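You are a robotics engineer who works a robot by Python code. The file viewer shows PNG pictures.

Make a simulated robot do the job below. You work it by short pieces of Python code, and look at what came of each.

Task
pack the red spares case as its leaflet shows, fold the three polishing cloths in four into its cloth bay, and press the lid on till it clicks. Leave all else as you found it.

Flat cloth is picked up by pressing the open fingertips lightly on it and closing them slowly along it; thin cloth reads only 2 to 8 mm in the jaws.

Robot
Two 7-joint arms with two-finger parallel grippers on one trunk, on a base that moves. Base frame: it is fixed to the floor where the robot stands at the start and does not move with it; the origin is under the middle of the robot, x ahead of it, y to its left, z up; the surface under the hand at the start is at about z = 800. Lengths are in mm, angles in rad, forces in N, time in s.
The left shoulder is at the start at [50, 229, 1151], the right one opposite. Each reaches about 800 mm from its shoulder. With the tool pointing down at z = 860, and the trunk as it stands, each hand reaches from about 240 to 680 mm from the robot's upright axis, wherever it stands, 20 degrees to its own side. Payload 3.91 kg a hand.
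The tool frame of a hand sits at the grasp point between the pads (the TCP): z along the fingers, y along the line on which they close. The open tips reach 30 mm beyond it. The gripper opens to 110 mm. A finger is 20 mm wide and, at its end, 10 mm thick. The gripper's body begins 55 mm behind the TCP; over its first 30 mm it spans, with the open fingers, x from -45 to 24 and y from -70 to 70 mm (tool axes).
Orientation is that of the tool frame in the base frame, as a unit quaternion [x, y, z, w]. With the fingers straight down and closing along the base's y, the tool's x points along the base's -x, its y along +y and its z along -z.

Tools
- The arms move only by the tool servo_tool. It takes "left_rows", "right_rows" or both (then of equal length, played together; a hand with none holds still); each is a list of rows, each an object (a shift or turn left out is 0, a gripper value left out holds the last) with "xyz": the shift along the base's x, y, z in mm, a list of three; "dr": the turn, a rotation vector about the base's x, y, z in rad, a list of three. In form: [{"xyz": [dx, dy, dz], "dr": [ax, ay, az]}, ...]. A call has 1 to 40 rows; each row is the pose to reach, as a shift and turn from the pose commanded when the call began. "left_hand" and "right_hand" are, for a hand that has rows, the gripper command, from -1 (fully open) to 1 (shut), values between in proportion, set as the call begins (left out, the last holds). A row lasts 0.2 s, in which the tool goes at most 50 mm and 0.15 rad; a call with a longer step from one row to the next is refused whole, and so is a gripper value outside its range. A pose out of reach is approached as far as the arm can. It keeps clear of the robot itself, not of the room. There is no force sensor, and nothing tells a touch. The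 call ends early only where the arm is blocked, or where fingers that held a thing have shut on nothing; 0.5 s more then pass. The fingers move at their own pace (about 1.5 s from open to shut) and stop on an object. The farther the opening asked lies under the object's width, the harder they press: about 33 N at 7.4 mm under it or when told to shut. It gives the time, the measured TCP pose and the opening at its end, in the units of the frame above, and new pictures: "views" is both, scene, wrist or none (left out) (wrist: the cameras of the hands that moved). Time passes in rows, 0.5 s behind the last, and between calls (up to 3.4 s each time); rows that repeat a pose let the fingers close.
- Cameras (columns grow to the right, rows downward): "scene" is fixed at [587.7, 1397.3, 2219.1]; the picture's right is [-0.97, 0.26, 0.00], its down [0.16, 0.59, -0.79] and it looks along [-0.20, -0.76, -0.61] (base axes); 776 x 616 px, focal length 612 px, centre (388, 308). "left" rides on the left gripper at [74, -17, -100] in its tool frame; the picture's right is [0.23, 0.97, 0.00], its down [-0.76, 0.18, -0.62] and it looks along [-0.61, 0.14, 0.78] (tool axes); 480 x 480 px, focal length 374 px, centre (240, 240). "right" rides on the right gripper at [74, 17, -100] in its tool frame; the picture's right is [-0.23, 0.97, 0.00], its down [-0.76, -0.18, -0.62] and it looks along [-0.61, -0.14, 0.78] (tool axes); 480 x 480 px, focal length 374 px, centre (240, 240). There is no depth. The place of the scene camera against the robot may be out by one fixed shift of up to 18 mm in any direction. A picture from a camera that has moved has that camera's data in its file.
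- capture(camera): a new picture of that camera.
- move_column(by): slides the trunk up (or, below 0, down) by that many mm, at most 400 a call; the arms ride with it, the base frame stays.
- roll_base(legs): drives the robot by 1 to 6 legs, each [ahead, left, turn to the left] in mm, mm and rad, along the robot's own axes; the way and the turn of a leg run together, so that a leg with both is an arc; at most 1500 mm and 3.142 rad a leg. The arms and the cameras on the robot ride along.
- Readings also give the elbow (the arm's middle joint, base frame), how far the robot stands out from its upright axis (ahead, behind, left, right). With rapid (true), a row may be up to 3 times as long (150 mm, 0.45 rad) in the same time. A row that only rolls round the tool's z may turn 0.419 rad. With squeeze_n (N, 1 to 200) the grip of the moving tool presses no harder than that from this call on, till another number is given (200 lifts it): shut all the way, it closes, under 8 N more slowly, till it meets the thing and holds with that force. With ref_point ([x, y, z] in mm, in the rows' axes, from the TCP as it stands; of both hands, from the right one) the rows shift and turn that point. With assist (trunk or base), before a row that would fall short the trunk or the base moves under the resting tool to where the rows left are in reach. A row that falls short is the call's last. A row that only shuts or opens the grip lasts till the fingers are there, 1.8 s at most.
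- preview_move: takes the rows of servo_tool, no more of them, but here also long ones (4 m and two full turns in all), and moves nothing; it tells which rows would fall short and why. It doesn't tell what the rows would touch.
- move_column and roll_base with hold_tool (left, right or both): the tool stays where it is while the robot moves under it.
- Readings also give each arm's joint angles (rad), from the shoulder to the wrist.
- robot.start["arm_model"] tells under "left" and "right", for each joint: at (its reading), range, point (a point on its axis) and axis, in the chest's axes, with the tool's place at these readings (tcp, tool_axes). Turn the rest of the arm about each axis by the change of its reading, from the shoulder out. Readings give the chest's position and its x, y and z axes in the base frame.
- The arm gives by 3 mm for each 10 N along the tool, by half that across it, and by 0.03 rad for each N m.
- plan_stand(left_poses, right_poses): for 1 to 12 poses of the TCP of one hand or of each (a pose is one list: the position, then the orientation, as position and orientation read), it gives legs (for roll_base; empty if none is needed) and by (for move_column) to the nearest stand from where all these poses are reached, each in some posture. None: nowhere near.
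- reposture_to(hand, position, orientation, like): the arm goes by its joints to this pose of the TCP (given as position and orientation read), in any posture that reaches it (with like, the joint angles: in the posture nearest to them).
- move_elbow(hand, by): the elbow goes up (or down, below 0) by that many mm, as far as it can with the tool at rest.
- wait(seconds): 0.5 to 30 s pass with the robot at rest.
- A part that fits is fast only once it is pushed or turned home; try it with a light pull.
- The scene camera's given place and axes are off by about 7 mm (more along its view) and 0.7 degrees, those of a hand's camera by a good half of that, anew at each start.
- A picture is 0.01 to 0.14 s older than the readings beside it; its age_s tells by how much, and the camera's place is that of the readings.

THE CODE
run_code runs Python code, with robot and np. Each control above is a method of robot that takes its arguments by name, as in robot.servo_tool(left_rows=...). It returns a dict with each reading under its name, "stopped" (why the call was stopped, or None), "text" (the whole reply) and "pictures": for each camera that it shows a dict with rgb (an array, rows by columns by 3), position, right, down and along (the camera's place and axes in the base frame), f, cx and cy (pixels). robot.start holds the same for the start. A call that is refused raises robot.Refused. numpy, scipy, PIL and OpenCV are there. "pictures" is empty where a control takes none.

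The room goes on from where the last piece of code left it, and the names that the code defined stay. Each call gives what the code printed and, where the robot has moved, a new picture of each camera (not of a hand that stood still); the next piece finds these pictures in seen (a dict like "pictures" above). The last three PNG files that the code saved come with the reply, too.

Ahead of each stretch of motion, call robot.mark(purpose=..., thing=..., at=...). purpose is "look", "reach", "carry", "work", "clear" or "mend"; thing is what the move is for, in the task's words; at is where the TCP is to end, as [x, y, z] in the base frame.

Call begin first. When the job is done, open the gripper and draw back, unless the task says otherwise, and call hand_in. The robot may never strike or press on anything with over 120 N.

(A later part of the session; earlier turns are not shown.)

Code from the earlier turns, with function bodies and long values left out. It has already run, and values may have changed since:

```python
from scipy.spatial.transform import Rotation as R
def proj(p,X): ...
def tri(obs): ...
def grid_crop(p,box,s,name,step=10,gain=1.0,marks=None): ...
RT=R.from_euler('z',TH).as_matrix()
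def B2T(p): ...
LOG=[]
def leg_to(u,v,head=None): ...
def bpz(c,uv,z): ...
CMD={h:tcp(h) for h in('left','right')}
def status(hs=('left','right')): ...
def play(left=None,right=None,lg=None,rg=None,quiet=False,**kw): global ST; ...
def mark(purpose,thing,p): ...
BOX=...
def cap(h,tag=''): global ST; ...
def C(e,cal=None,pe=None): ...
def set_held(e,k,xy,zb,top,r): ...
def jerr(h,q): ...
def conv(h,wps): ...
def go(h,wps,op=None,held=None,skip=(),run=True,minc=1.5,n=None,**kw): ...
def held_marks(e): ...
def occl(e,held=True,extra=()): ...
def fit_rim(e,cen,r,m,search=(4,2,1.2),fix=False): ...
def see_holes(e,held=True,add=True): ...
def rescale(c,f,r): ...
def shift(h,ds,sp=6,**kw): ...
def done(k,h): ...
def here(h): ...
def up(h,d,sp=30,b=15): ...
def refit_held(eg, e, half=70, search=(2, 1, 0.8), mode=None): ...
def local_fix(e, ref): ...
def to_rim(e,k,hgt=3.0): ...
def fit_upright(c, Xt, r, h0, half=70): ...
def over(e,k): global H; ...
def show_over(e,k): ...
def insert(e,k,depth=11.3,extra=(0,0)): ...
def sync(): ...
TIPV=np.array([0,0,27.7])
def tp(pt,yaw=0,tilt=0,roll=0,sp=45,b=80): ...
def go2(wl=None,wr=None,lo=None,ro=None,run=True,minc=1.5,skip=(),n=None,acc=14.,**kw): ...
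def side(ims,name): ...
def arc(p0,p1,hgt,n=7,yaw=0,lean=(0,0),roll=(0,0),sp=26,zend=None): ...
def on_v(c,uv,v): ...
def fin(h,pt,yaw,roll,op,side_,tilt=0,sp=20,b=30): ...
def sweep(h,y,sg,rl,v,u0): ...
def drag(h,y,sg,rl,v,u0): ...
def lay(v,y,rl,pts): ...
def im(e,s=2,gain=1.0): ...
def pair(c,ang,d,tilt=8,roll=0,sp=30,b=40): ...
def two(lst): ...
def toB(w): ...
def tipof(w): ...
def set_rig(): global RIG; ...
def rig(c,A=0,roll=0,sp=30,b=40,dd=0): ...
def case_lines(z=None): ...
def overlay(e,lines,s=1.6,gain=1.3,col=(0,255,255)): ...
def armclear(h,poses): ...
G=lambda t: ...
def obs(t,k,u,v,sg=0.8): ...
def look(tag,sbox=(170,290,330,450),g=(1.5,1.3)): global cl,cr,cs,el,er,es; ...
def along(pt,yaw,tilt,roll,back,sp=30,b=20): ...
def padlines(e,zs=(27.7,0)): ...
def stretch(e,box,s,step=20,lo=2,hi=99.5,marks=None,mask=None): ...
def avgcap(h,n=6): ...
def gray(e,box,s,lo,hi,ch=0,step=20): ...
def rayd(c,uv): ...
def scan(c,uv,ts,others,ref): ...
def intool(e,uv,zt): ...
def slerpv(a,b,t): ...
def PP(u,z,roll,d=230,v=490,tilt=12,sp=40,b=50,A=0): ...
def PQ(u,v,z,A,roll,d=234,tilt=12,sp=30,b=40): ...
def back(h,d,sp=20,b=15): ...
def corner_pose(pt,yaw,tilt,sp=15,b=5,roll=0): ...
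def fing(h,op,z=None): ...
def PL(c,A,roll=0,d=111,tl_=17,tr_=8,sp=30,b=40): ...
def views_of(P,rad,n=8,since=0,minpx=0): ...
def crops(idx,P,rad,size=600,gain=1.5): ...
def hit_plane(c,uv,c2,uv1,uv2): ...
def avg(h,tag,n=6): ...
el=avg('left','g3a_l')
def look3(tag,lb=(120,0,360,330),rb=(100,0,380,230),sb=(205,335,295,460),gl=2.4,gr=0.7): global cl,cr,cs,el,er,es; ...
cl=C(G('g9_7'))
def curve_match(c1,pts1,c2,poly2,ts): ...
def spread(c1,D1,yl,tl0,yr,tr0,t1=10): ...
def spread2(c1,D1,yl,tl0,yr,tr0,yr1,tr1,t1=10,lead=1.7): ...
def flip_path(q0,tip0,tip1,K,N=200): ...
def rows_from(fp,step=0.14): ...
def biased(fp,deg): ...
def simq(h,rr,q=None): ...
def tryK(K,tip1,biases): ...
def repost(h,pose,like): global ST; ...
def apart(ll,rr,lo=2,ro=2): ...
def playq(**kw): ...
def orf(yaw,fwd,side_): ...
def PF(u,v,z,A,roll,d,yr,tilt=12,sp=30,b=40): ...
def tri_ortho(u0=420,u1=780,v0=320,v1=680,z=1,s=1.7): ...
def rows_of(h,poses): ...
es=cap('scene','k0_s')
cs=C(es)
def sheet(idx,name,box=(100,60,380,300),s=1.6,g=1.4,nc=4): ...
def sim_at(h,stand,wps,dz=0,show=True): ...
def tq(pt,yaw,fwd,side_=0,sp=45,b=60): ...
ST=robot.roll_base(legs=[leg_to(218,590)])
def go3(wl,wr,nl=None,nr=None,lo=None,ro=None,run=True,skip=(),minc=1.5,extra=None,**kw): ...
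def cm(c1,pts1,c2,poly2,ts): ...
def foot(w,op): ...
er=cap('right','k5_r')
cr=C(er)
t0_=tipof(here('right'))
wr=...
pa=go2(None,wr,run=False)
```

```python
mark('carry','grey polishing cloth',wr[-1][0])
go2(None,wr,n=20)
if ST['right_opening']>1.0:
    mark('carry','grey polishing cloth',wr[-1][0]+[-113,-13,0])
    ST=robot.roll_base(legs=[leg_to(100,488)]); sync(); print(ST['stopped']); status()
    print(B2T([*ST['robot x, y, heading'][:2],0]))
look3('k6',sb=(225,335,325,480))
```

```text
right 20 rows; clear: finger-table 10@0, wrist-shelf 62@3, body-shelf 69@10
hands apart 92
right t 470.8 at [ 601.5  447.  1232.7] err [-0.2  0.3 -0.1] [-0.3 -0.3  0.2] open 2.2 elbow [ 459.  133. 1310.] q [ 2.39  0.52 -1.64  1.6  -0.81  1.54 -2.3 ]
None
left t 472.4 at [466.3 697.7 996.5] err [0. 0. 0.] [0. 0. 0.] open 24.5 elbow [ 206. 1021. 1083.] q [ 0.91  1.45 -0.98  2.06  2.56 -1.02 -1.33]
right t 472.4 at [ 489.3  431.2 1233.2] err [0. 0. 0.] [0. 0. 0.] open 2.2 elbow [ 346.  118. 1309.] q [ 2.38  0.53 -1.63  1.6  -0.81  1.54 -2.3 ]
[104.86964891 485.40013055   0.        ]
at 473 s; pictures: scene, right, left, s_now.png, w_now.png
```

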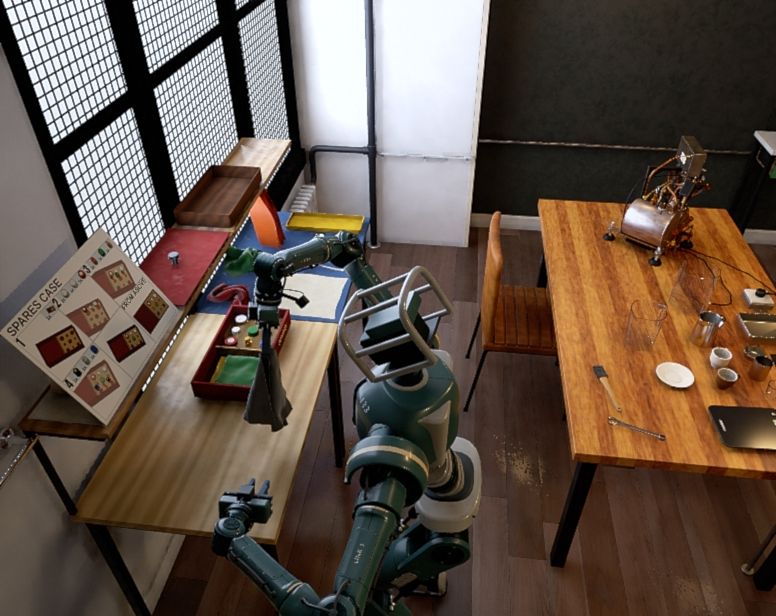

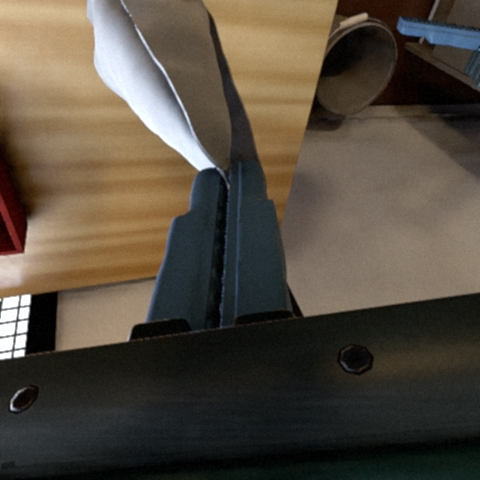

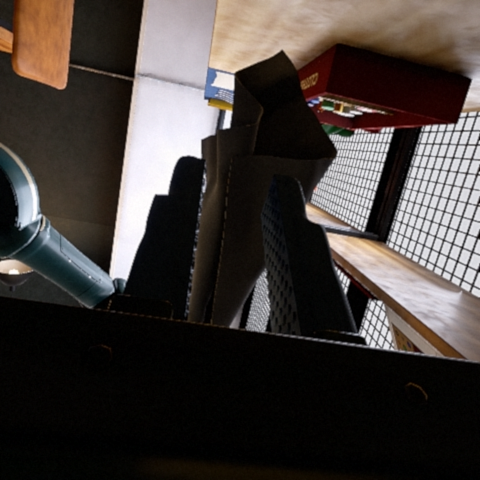

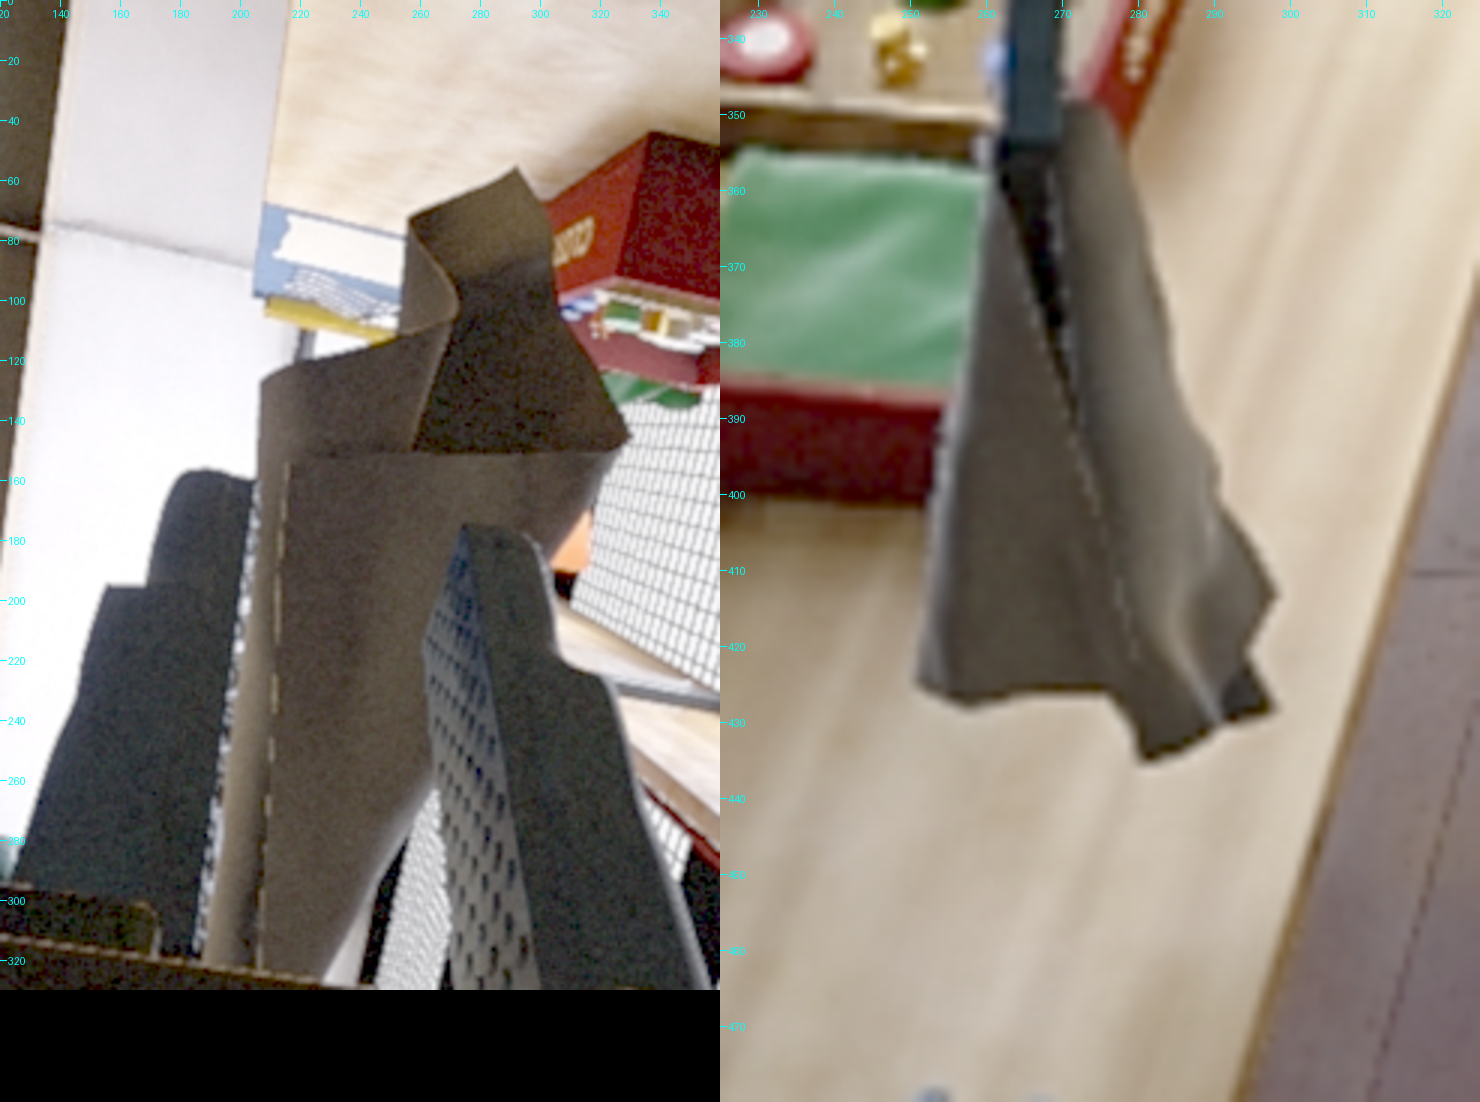

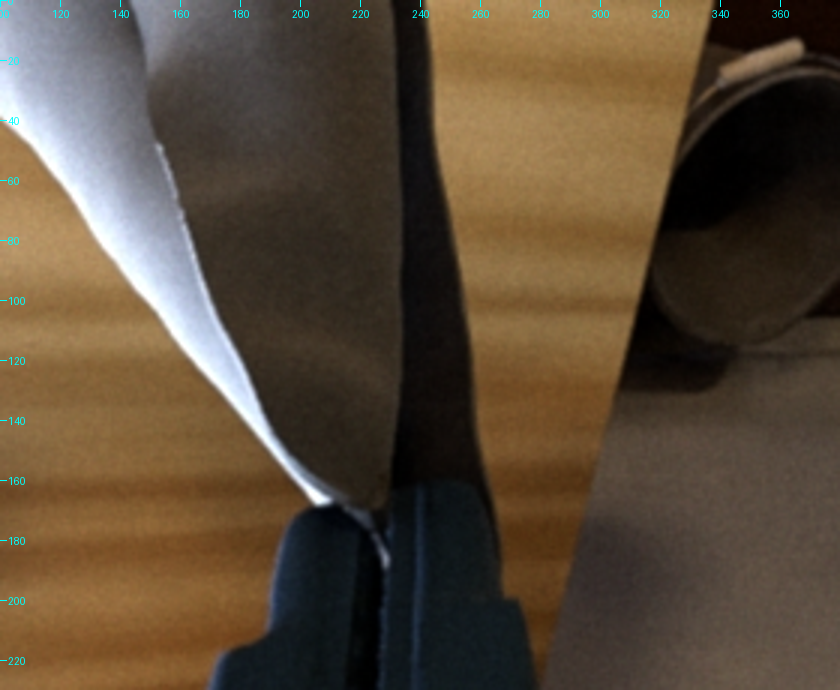

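```python
side([grid_crop(el,(190,40,350,240),4.6,None,10,gain=2.8),grid_crop(es,(240,345,310,445),9.2,None,5,gain=2.4)],'s_now.png')
tH=tipof(here('right')); print('holder',tH.round(1),'cam',cl['position'].round(0))
X,r_=tri([(cl,216.5,154),(cs,276,426)]); print('corner',X.round(1),r_,np.linalg.norm(X-tH))
X2,r_=tri([(cl,330,145),(cs,251,425)]); print('bend',X2.round(1),r_,np.linalg.norm(X2-tH))
ts=np.arange(250,480,.5)
cm(cl,[(216.5,154),(235,152.7),(255,151.7),(280,151),(305,150),(322,148)],cs,[(276,426),(266,426),(257,428.3),(251,425)],ts)
cm(cl,[(214,180),(212,220),(209,270),(207,310)],cs,[(279,425),(276,408),(272,391),(267,374),(261.5,358)],ts)
```

```text
holder [ 490.6  440.5 1205.5] cam [451. 815. 968.]
corner [472.6 492.2 980.5] [array([7.5, 4.1]), array([2.6, 0.6])] 231.57082870934337
bend [563.  470.8 950.1] [array([-4.2, -1.4]), array([-1.5,  0.1])] 267.17833399333944
(216.5, 154) [465.8 492.  978.4] 5.4
(235, 152.7) [481.5 486.  974.4] 0.3
(255, 151.7) [498.6 483.9 970.1] 0.1
(280, 151) [520.  484.6 965.1] 0.2
(305, 150) [541.7 484.3 959.8] 0.1
(322, 148) [559.5 474.1 954.7] 0.9
(214, 180) [467.3 500.5 999.3] 0.1
(212, 220) [ 472.7  489.1 1035.5] 0.1
(209, 270) [ 479.6  477.7 1086.2] 0.1
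(207, 310) [ 485.7  472.4 1129.9] 0.1
at 473 s; pictures: s_now.png
```

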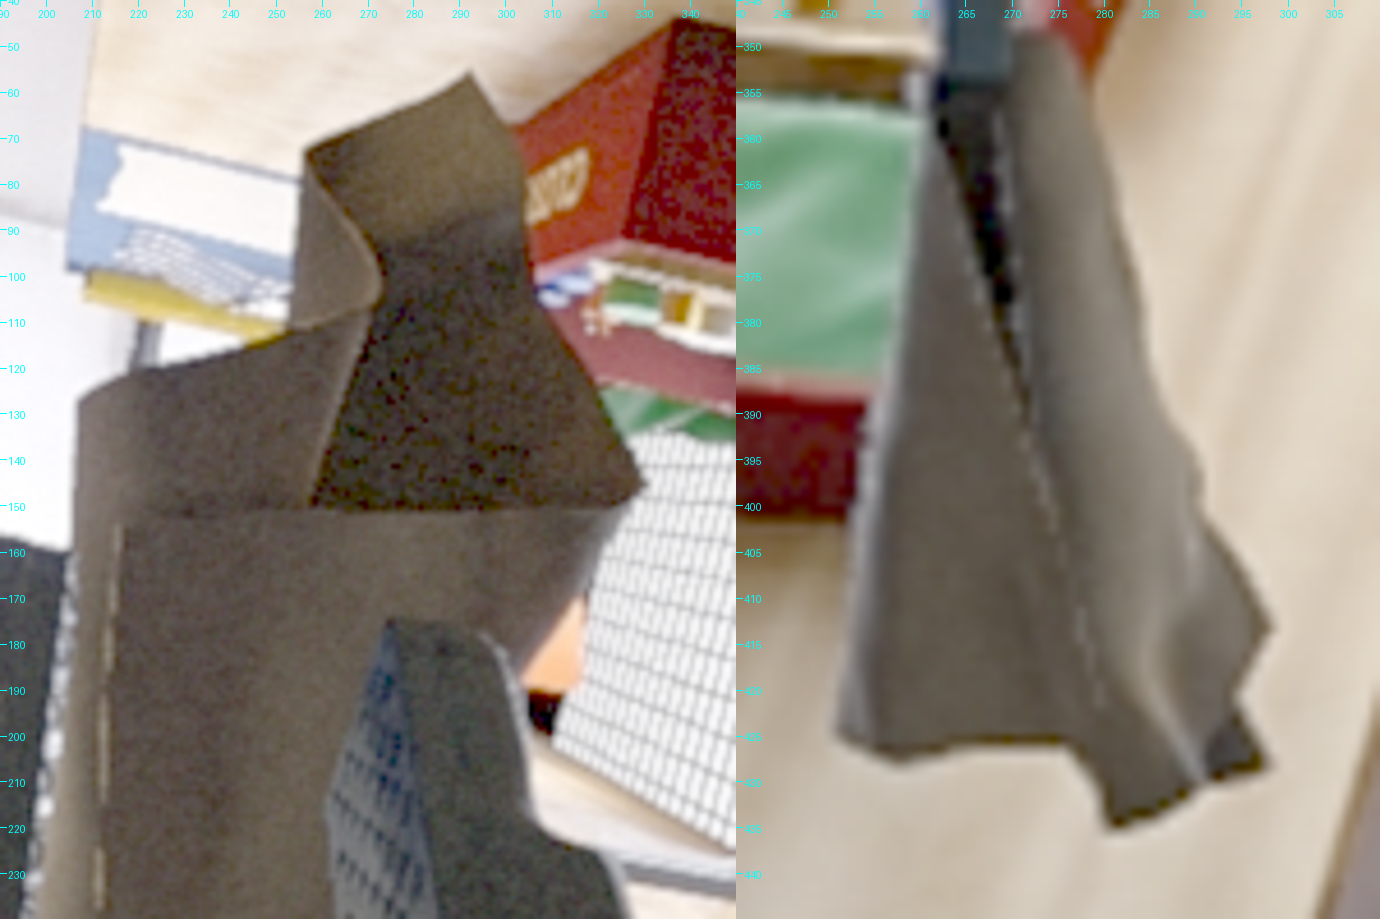

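```python
for nm,o in [('corner',[(cl,216.5,154),(cs,279.7,425.5)]),('low',[(cl,292,56),(cs,298.5,429)]),('low2',[(cl,257,72),(cs,298.5,429)]),('lobe',[(cl,207,127),(cs,290.5,430)]),('lobe2',[(cl,215,122),(cs,281,435)])]:
    X,r_=tri(o); print(nm,X.round(1),r_)
print('lobe bottom'); cm(cl,[(207,127),(212,123),(220,121),(230,118.5),(240,116),(250,113),(262,109)],cs,[(276,426),(279,430),(280.5,435.3),(285,434),(290.5,430),(293,422),(298,413)],ts)
print('E2'); cm(cr,[(190,147),(178,120),(166,90),(157,60),(150,40),(146,15),(142,0)],cs,[(274,349),(278,355),(282,369),(285,386),(290,395),(292,402),(298.5,413)],np.arange(120,420,.5))
im(er,2,1.2).save('w_now.png')
```

```text
corner [468.5 487.5 979.3] [array([2.7, 1.4]), array([1. , 0.2])]
low [491.5 395.5 862.7] [array([-33.5, -14.2]), array([-12.9,  -1.2])]
low2 [470.6 414.3 889. ] [array([-21.9, -11.4]), array([-8.4, -1.7])]
lobe [450.2 479.3 957. ] [array([-4.3, -2.5]), array([-1.5, -0.4])]
lobe2 [463.3 499.3 954.9] [array([4.3, 2.5]), array([1.4, 0.4])]
lobe bottom
(207, 127) [454.1 493.1 958.7] 0.1
(212, 123) [457.5 493.3 954.8] 0.1
(220, 121) [463.6 493.6 951.9] 0.1
(230, 118.5) [471.3 492.7 948.2] 0.0
(240, 116) [480.7 473.7 943.2] 0.0
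(250, 113) [490.3 459.9 937.8] 0.0
(262, 109) [501.8 448.9 931. ] 1.6
E2
(190, 147) [ 476.9  426.6 1196.7] 0.1
(178, 120) [ 473.2  424.7 1183.3] 0.1
(166, 90) [ 469.3  423.2 1165.7] 0.0
(157, 60) [ 466.5  423.3 1140.9] 0.1
(150, 40) [ 465.   423.2 1119.3] 0.0
(146, 15) [ 463.3  425.9 1083.7] 0.1
(142, 0) [ 461.2  426.5 1061.7] 0.0
at 473 s; pictures: w_now.png
```

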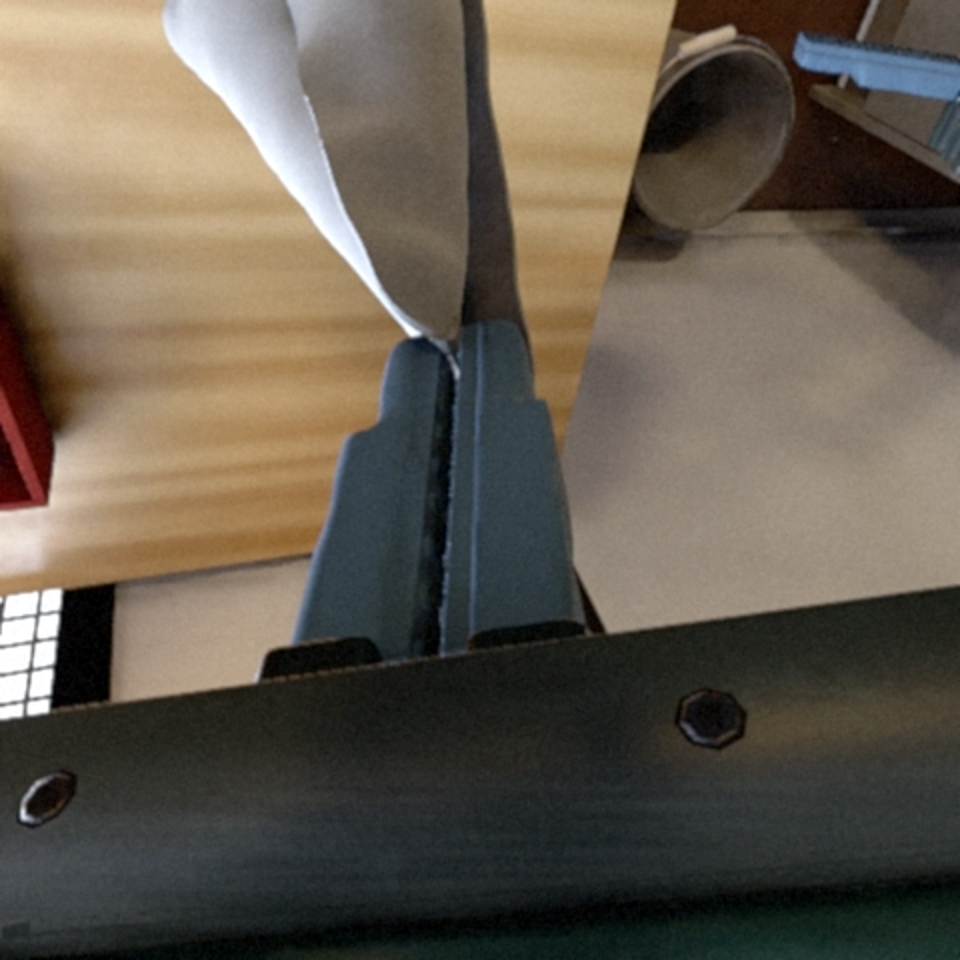

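```python
wr=[tq([497,440,1205],334,1,17),tq([503,440,1205],290,-5,16)]
pa=go2(None,wr,run=False); armclear('right',pa['right'])
mark('work','grey polishing cloth',wr[-1][0])
go2(None,wr,n=14)
look3('k7',lb=(130,20,370,320),sb=(225,335,325,460),gl=2.8)
```

```text
right 15 rows; clear: body-leaflet 195@14, body-shelf 212@14, wrist-leaflet 225@14
hands apart 303
every row is in reach
right arm clear 217 @ 14 ik err 0.2 q end [ 2.52  0.38 -1.98  1.38 -0.48  1.59 -0.99] elbow [ 330.  159. 1343.]
right 14 rows; clear: body-leaflet 195@13, body-shelf 212@13, wrist-leaflet 225@13
hands apart 303
right t 480.6 at [ 505.9  431.4 1233. ] err [-0.7 -0.4  0. ] [ 0.3 -0.1  0. ] open 2.2 elbow [ 332.  157. 1342.] q [ 2.51  0.39 -1.96  1.39 -0.49  1.59 -0.98]
at 482 s; pictures: scene, right, s_now.png, w_now.png
```

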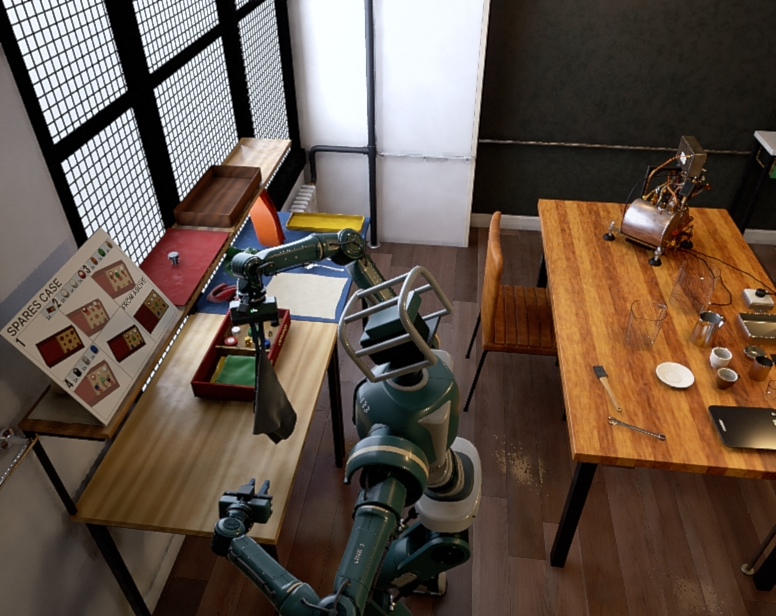

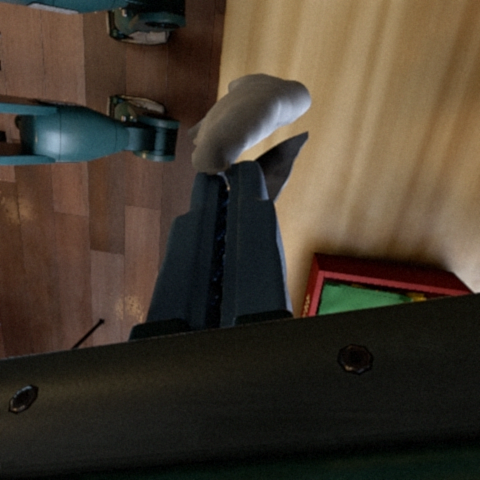

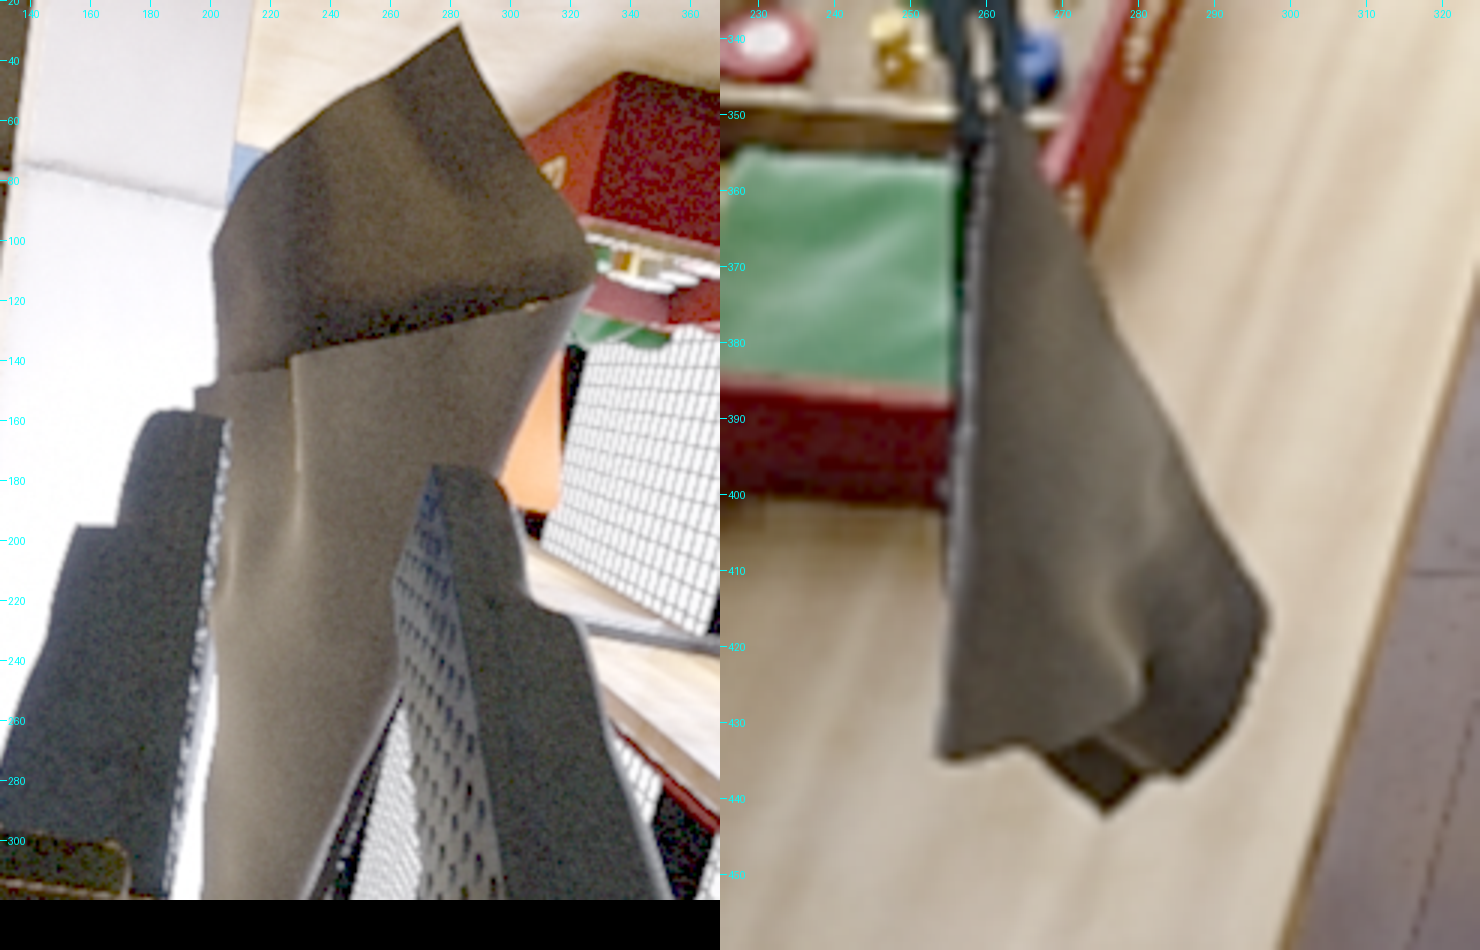

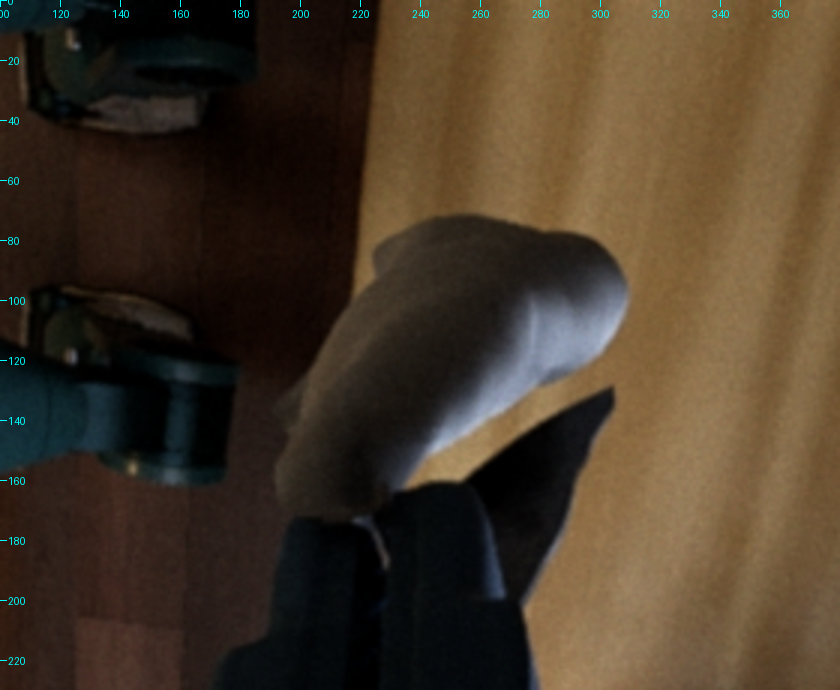

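```python
tH=tipof(here('right')); print('holder',tH.round(1),'rcam',cr['position'].round(0))
for nm,o in [('E2 a',[(cl,194.5,149),(cs,285,437.5)]),('E2 b',[(cl,194.5,149),(cs,297,416)]),('E2 c',[(cl,194.5,149),(cs,293,429)]),('E2 d',[(cl,194.5,149),(cr,224,85)]),('bend',[(cl,326,114),(cs,253,434)]),('low',[(cl,283,28),(cs,276,442.5)]),('bend2',[(cl,201,103),(cs,297,416)]),('sf',[(cl,227,138),(cs,281,427)])]:
    X,r_=tri(o); print(nm,X.round(1),r_,round(np.linalg.norm(X-tH)),proj(cr,X).round(0))
d=rayd(cr,(304,130))
for t in range(330,520,20):
    P=cr['position']+t*d; print(t,P.round(0),round(np.linalg.norm(P-tH)),proj(cs,P).round(0),proj(cl,P).round(0))
grid_crop(er,(170,50,330,330),3.6,'w_now.png',10,gain=1.8)
```

```text
holder [ 503.  440. 1205.] rcam [ 512.  476. 1343.]
E2 a [447.3 523.6 977.3] [array([0.3, 0.2]), array([0.1, 0. ])] 249 [202.  24.]
E2 b [440.3 446.1 977.8] [array([-5.8, -3.2]), array([-2.2, -0.6])] 236 [187. 116.]
E2 c [440.7 490.7 976.4] [array([-6.7, -3.7]), array([-2.3, -0.7])] 242 [192.  65.]
E2 d [459.  477.5 977.3] [array([14.4,  1.3]), array([-13.8,  -2. ])] 235 [210.  83.]
bend [553.3 480.8 926.6] [array([0.2, 0.1]), array([ 0.1, -0. ])] 286 [308.  93.]
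low [505.2 449.8 860.7] [array([0.2, 0.1]), array([0.1, 0. ])] 344 [259. 114.]
bend2 [445.7 411.  935.2] [array([1.2, 0.7]), array([0.5, 0.2])] 277 [198. 149.]
sf [472.1 478.6 963.7] [array([-0.4, -0.2]), array([-0.1, -0. ])] 246 [226.  84.]
330 [ 546.  451. 1015.] 195 [254. 404.] [287. 206.]
350 [548. 449. 996.] 214 [255. 408.] [293. 186.]
370 [550. 448. 976.] 234 [255. 413.] [300. 167.]
390 [552. 446. 956.] 254 [256. 417.] [306. 147.]
410 [555. 444. 936.] 274 [256. 422.] [313. 127.]
430 [557. 443. 916.] 294 [256. 426.] [320. 106.]
450 [559. 441. 896.] 314 [257. 430.] [326.  85.]
470 [561. 440. 877.] 333 [257. 434.] [333.  64.]
490 [563. 438. 857.] 353 [258. 438.] [340.  43.]
510 [565. 437. 837.] 373 [258. 442.] [348.  21.]
at 482 s; pictures: w_now.png
```

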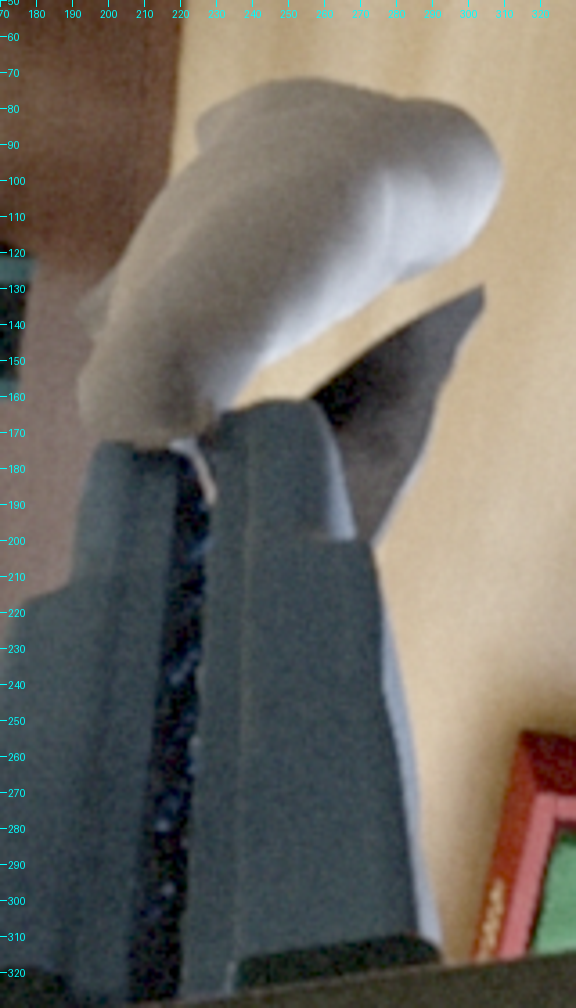

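```python
for uv in [(304,131),(285,140),(270,149),(256,160)]: print(uv,bpz(cr,np.array(uv,float),973).round(0))
def spin(h,deg,shift=(0,0,0),sp=30,b=20):
    p,Q=here(h); t=tipof((p,Q))+np.array(shift,float); Q2=R.from_euler('z',deg,degrees=True).as_matrix()@Q; return (t-Q2@np.array(TIPV),Q2,sp,b)
wr=[spin('right',30)]
K=np.array([540,470,975.]); YL=-107
wl=[tp([525,620,1000],-98,69,0),along(K+[0,0,10],YL,72,0,55)]
pa=go2(wl,wr,run=False); armclear('right',pa['right']); armclear('left',pa['left']+[along(K+[0,0,10],YL,72,0,-13)])
```

```text
(304, 131) [551. 446. 973.]
(285, 140) [534. 436. 973.]
(270, 149) [522. 426. 973.]
(256, 160) [510. 414. 973.]
left 8 rows; clear: wrist-shelf 133@7, body-shelf 139@7, cam-table 142@7
right 8 rows; clear: body-leaflet 183@6, wrist-leaflet 197@7, body-shelf 204@5
hands apart 199
every row is in reach
right arm clear 190 @ 7 ik err 0.2 q end [ 2.39  0.31 -1.85  1.23 -0.53  1.79 -1.45] elbow [ 361.  180. 1324.]
left arm clear 127 @ 7 ik err 0.2 q end [ 1.12  0.6  -1.12  1.61  2.31 -1.08 -1.17] elbow [ 397.  876. 1001.]
at 482 s; pictures: scene
```

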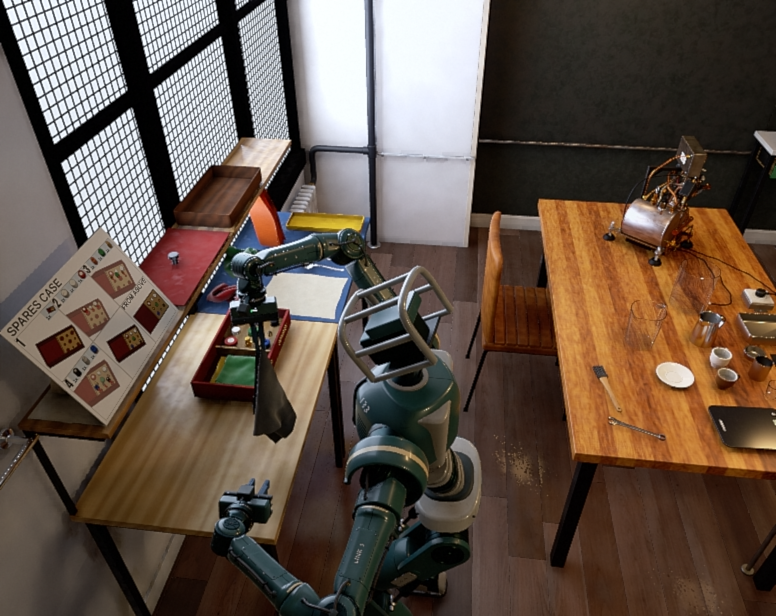

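```python
YL=-115
wl=[tp([535,620,1000],-102,69,0),along(K+[0,0,10],YL,72,0,55)]
mark('reach','grey polishing cloth',wl[-1][0])
go2(wl,wr,n=10,lo=22)
look3('k8',lb=(130,20,370,320),sb=(225,335,325,460),gl=2.8,rb=(130,0,400,230),gr=1.3)
```

```text
left 10 rows; clear: wrist-shelf 102@9, neck-shelf 122@9, body-shelf 126@9
right 10 rows; clear: body-leaflet 183@8, wrist-leaflet 197@9, body-shelf 204@7
hands apart 202
left t 484.8 at [ 574.7  544.9 1010.7] err [-0.2 -0.  -0.1] [ 0.1 -0.1 -0. ] open 21.6 elbow [ 404.  875. 1017.] q [ 1.18  0.6  -1.06  1.38  2.4  -1.42 -1.31]
right t 484.8 at [ 510.3  433.5 1232.7] err [ 0.1 -0.3 -0.1] [-0.1  0.1  0.1] open 2.2 elbow [ 363.  180. 1324.] q [ 2.39  0.31 -1.84  1.23 -0.54  1.8  -1.45]
at 485 s; pictures: scene, right, left, s_now.png, w_now.png
```

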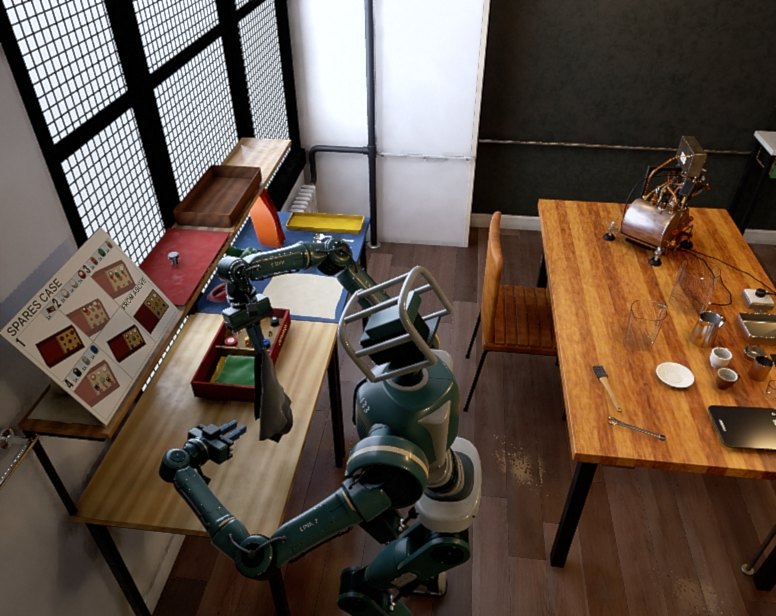

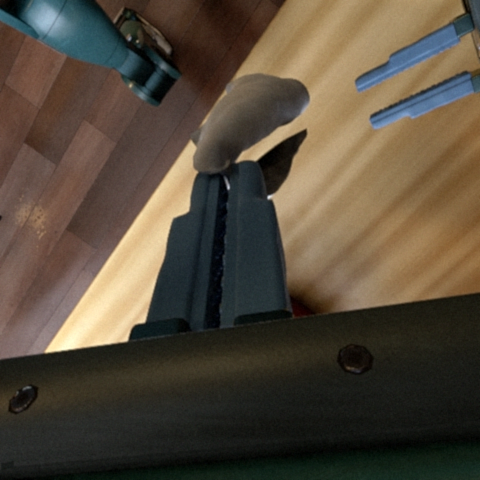

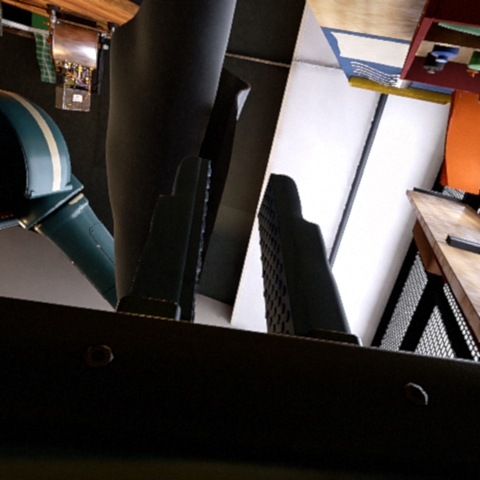

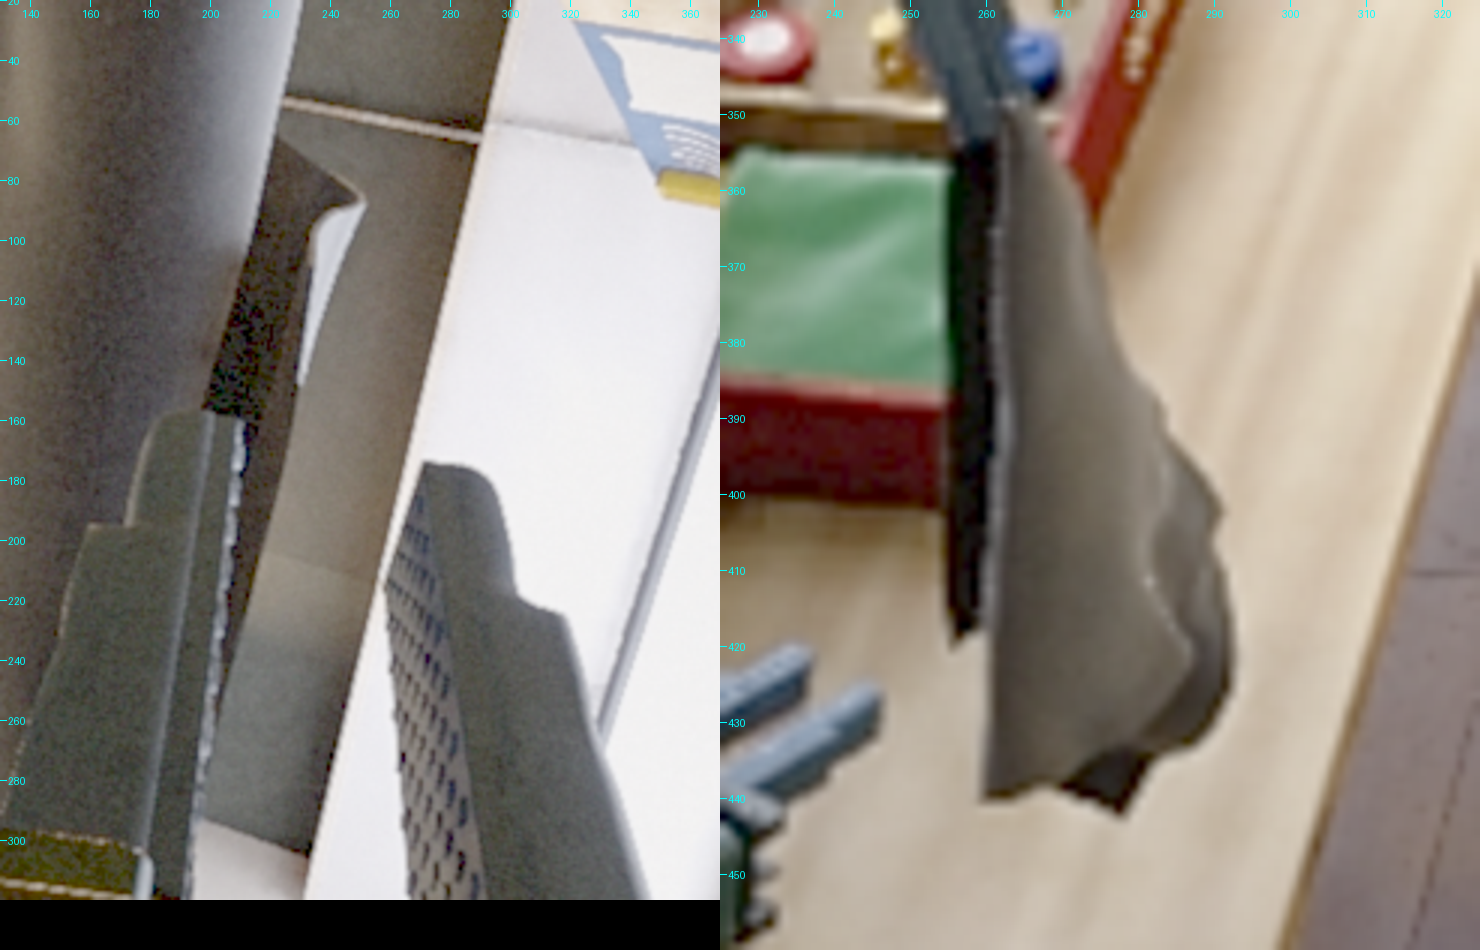

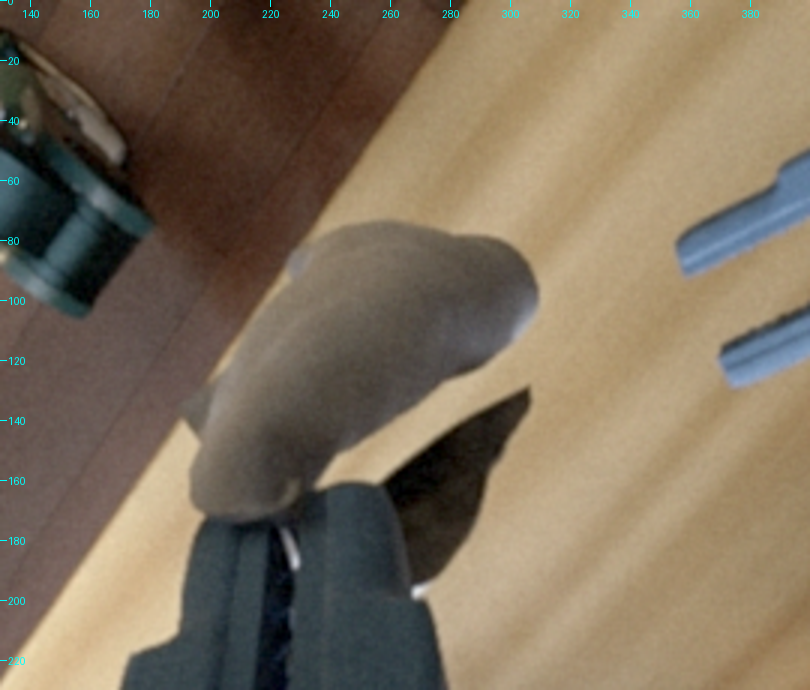

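```python
X,r_=tri([(cl,234,97),(cr,306,129)]); print(X.round(1),r_,proj(cs,X), np.linalg.norm(X-tipof(here('right'))))
K=X; pL,QL=here('left'); tL=tipof((pL,QL)); print('in left tool',((K-tL)@QL).round(1))
B_=cm(cl,[(234,97),(237,91),(244,88.5),(251,86),(244,79),(235,73),(225,67)],cr,[(306,129),(295,135),(283,142),(270,151),(258,161)],np.arange(150,330,.5))
print(((B_-tL)@QL).round(1))
print('lobe'); L_=cm(cl,[(228,30),(222,65),(215,90),(208,115),(199,150)],cr,[(302,84),(309,97),(305,110),(292,121),(275,128),(250,146)],np.arange(130,330,.5))
print(((L_-tL)@QL).round(1))
side([grid_crop(el,(200,50,280,170),8,None,10,gain=2.6),grid_crop(er,(250,80,330,200),8,None,10,gain=1.8)],'w_now.png')
```

```text
[540.8 472.7 968.6] [array([4.5, 1.7]), array([-1.2, -2.2])] [256.29858877 421.79151926] 241.63043742344948
in left tool [16.5 -0.4 57.4]
(234, 97) [529.8 450.8 968.1] 4.1
(237, 91) [530.6 450.  964.8] 3.5
(244, 88.5) [533.8 448.8 962.7] 0.2
(251, 86) [526.9 418.5 959.4] 0.6
(244, 79) [532.8 448.9 958.1] 1.8
(235, 73) [527.8 450.9 956.2] 7.4
(225, 67) [527.8 465.6 955.5] 13.2
[[  9.4  -1.1  80.9]
 [ 12.4  -0.1  82.3]
 [ 14.4   3.3  82.6]
 [  8.2   9.9 112.6]
 [ 18.7   2.4  84.4]
 [ 20.4  -3.   85.2]
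 [ 25.3  -9.2  72.8]]
lobe
(228, 30) [532.7 481.1 941.6] 0.2
(222, 65) [523.7 460.4 954.4] 0.1
(215, 90) [518.1 450.8 966.7] 0.1
(208, 115) [517.7 453.4 980.3] 0.1
(199, 150) [ 516.1  453.9 1000.1] 0.1
[[ 43.4 -11.3  61.8]
 [ 24.3 -10.7  79.3]
 [  9.2 -11.8  86. ]
 [ -3.1 -13.2  79.8]
 [-22.  -14.9  73.8]]
at 485 s; pictures: w_now.png
```

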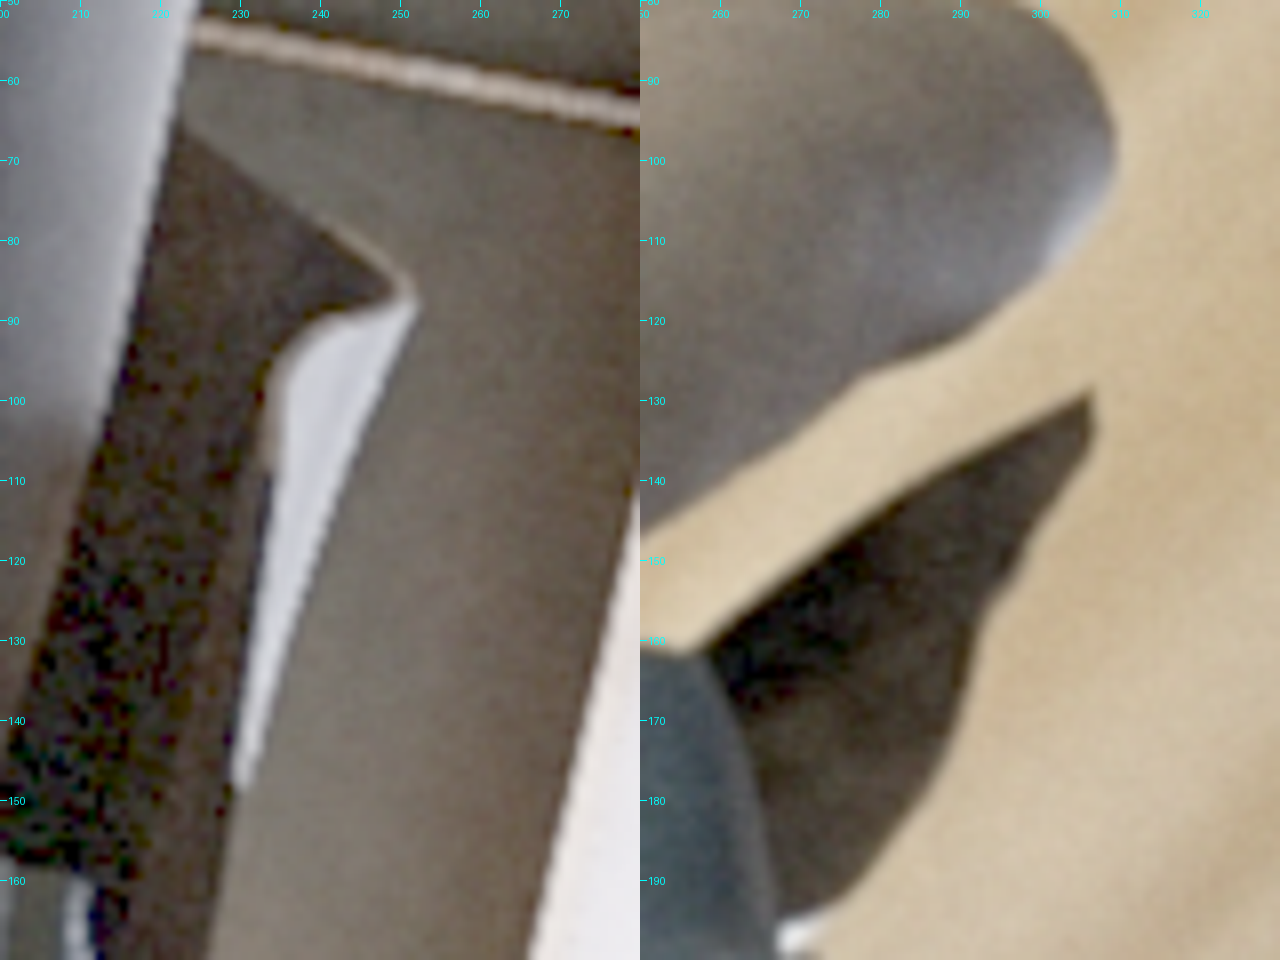

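```python
F=foot(here('left'),ST['left_opening'])
grid_crop(er,(290,50,420,150),8,'w_now.png',10,gain=1.2,marks=[proj(cr,f) for f in F])
X,r_=tri([(cl,233.8,108),(cr,306,129)]); print(X.round(1),r_,((X-tL)@QL).round(1))
for t in (190,195,200,205,210):
    P=cl['position']+t*rayd(cl,(233.8,108)); print(t,P.round(1),((P-tL)@QL).round(1),proj(cr,P).round(1))
```

```text
[540.9 472.5 973.4] [array([3. , 1.1]), array([-0.8, -1.5])] [11.8 -0.3 56.1]
190 [540.8 476.6 973.2] [13.2 -2.1 52.7] [307.9 123.9]
195 [539.  471.9 973.3] [11.6 -1.7 57.4] [303.2 126.8]
200 [537.2 467.2 973.3] [ 9.9 -1.4 62.1] [298.5 129.7]
205 [535.4 462.5 973.4] [ 8.3 -1.  66.8] [293.8 132.6]
210 [533.6 457.9 973.5] [ 6.7 -0.6 71.6] [289.2 135.4]
at 485 s; pictures: w_now.png
```

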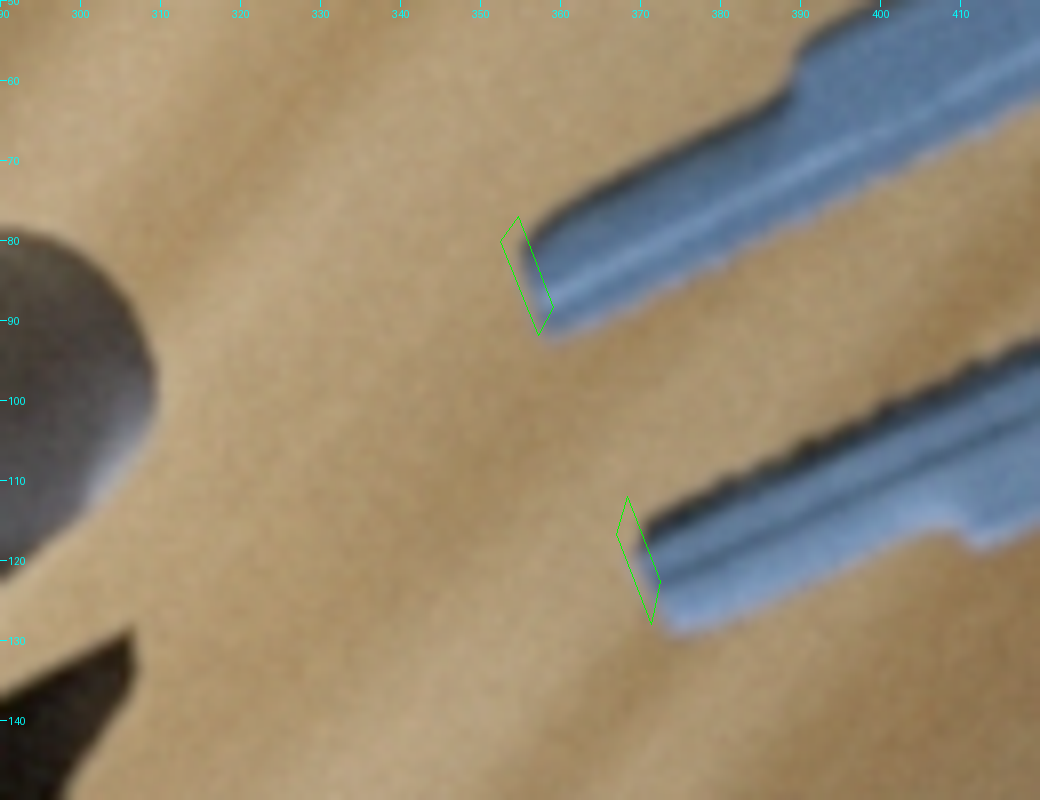

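```python
w=(pL+QL@np.array([1.5,1.0,70.5]),QL,18,10)
mark('reach','grey polishing cloth',w[0])
go2([w],None,lo=16,n=7)
look3('k9',lb=(150,80,330,260),sb=(225,335,325,460),gl=2.8,rb=(230,50,400,200),gr=1.3)
side([grid_crop(el,(150,80,330,260),5,None,10,gain=2.8),grid_crop(er,(240,60,390,200),6.4,None,10,gain=1.6)],'w_now.png')
```

```text
left 7 rows; clear: wrist-shelf 105@0, cam-table 119@6, neck-shelf 125@0
hands apart 178
left t 487.1 at [547.6 483.8 986.6] err [-0.6 -0.2 -0.7] [ 0.1 -0.1  0.1] open 15.5 elbow [ 409.  856. 1000.] q [ 1.14  0.53 -1.11  1.48  2.34 -1.25 -1.26]
at 488 s; pictures: scene, left, s_now.png, w_now.png
```

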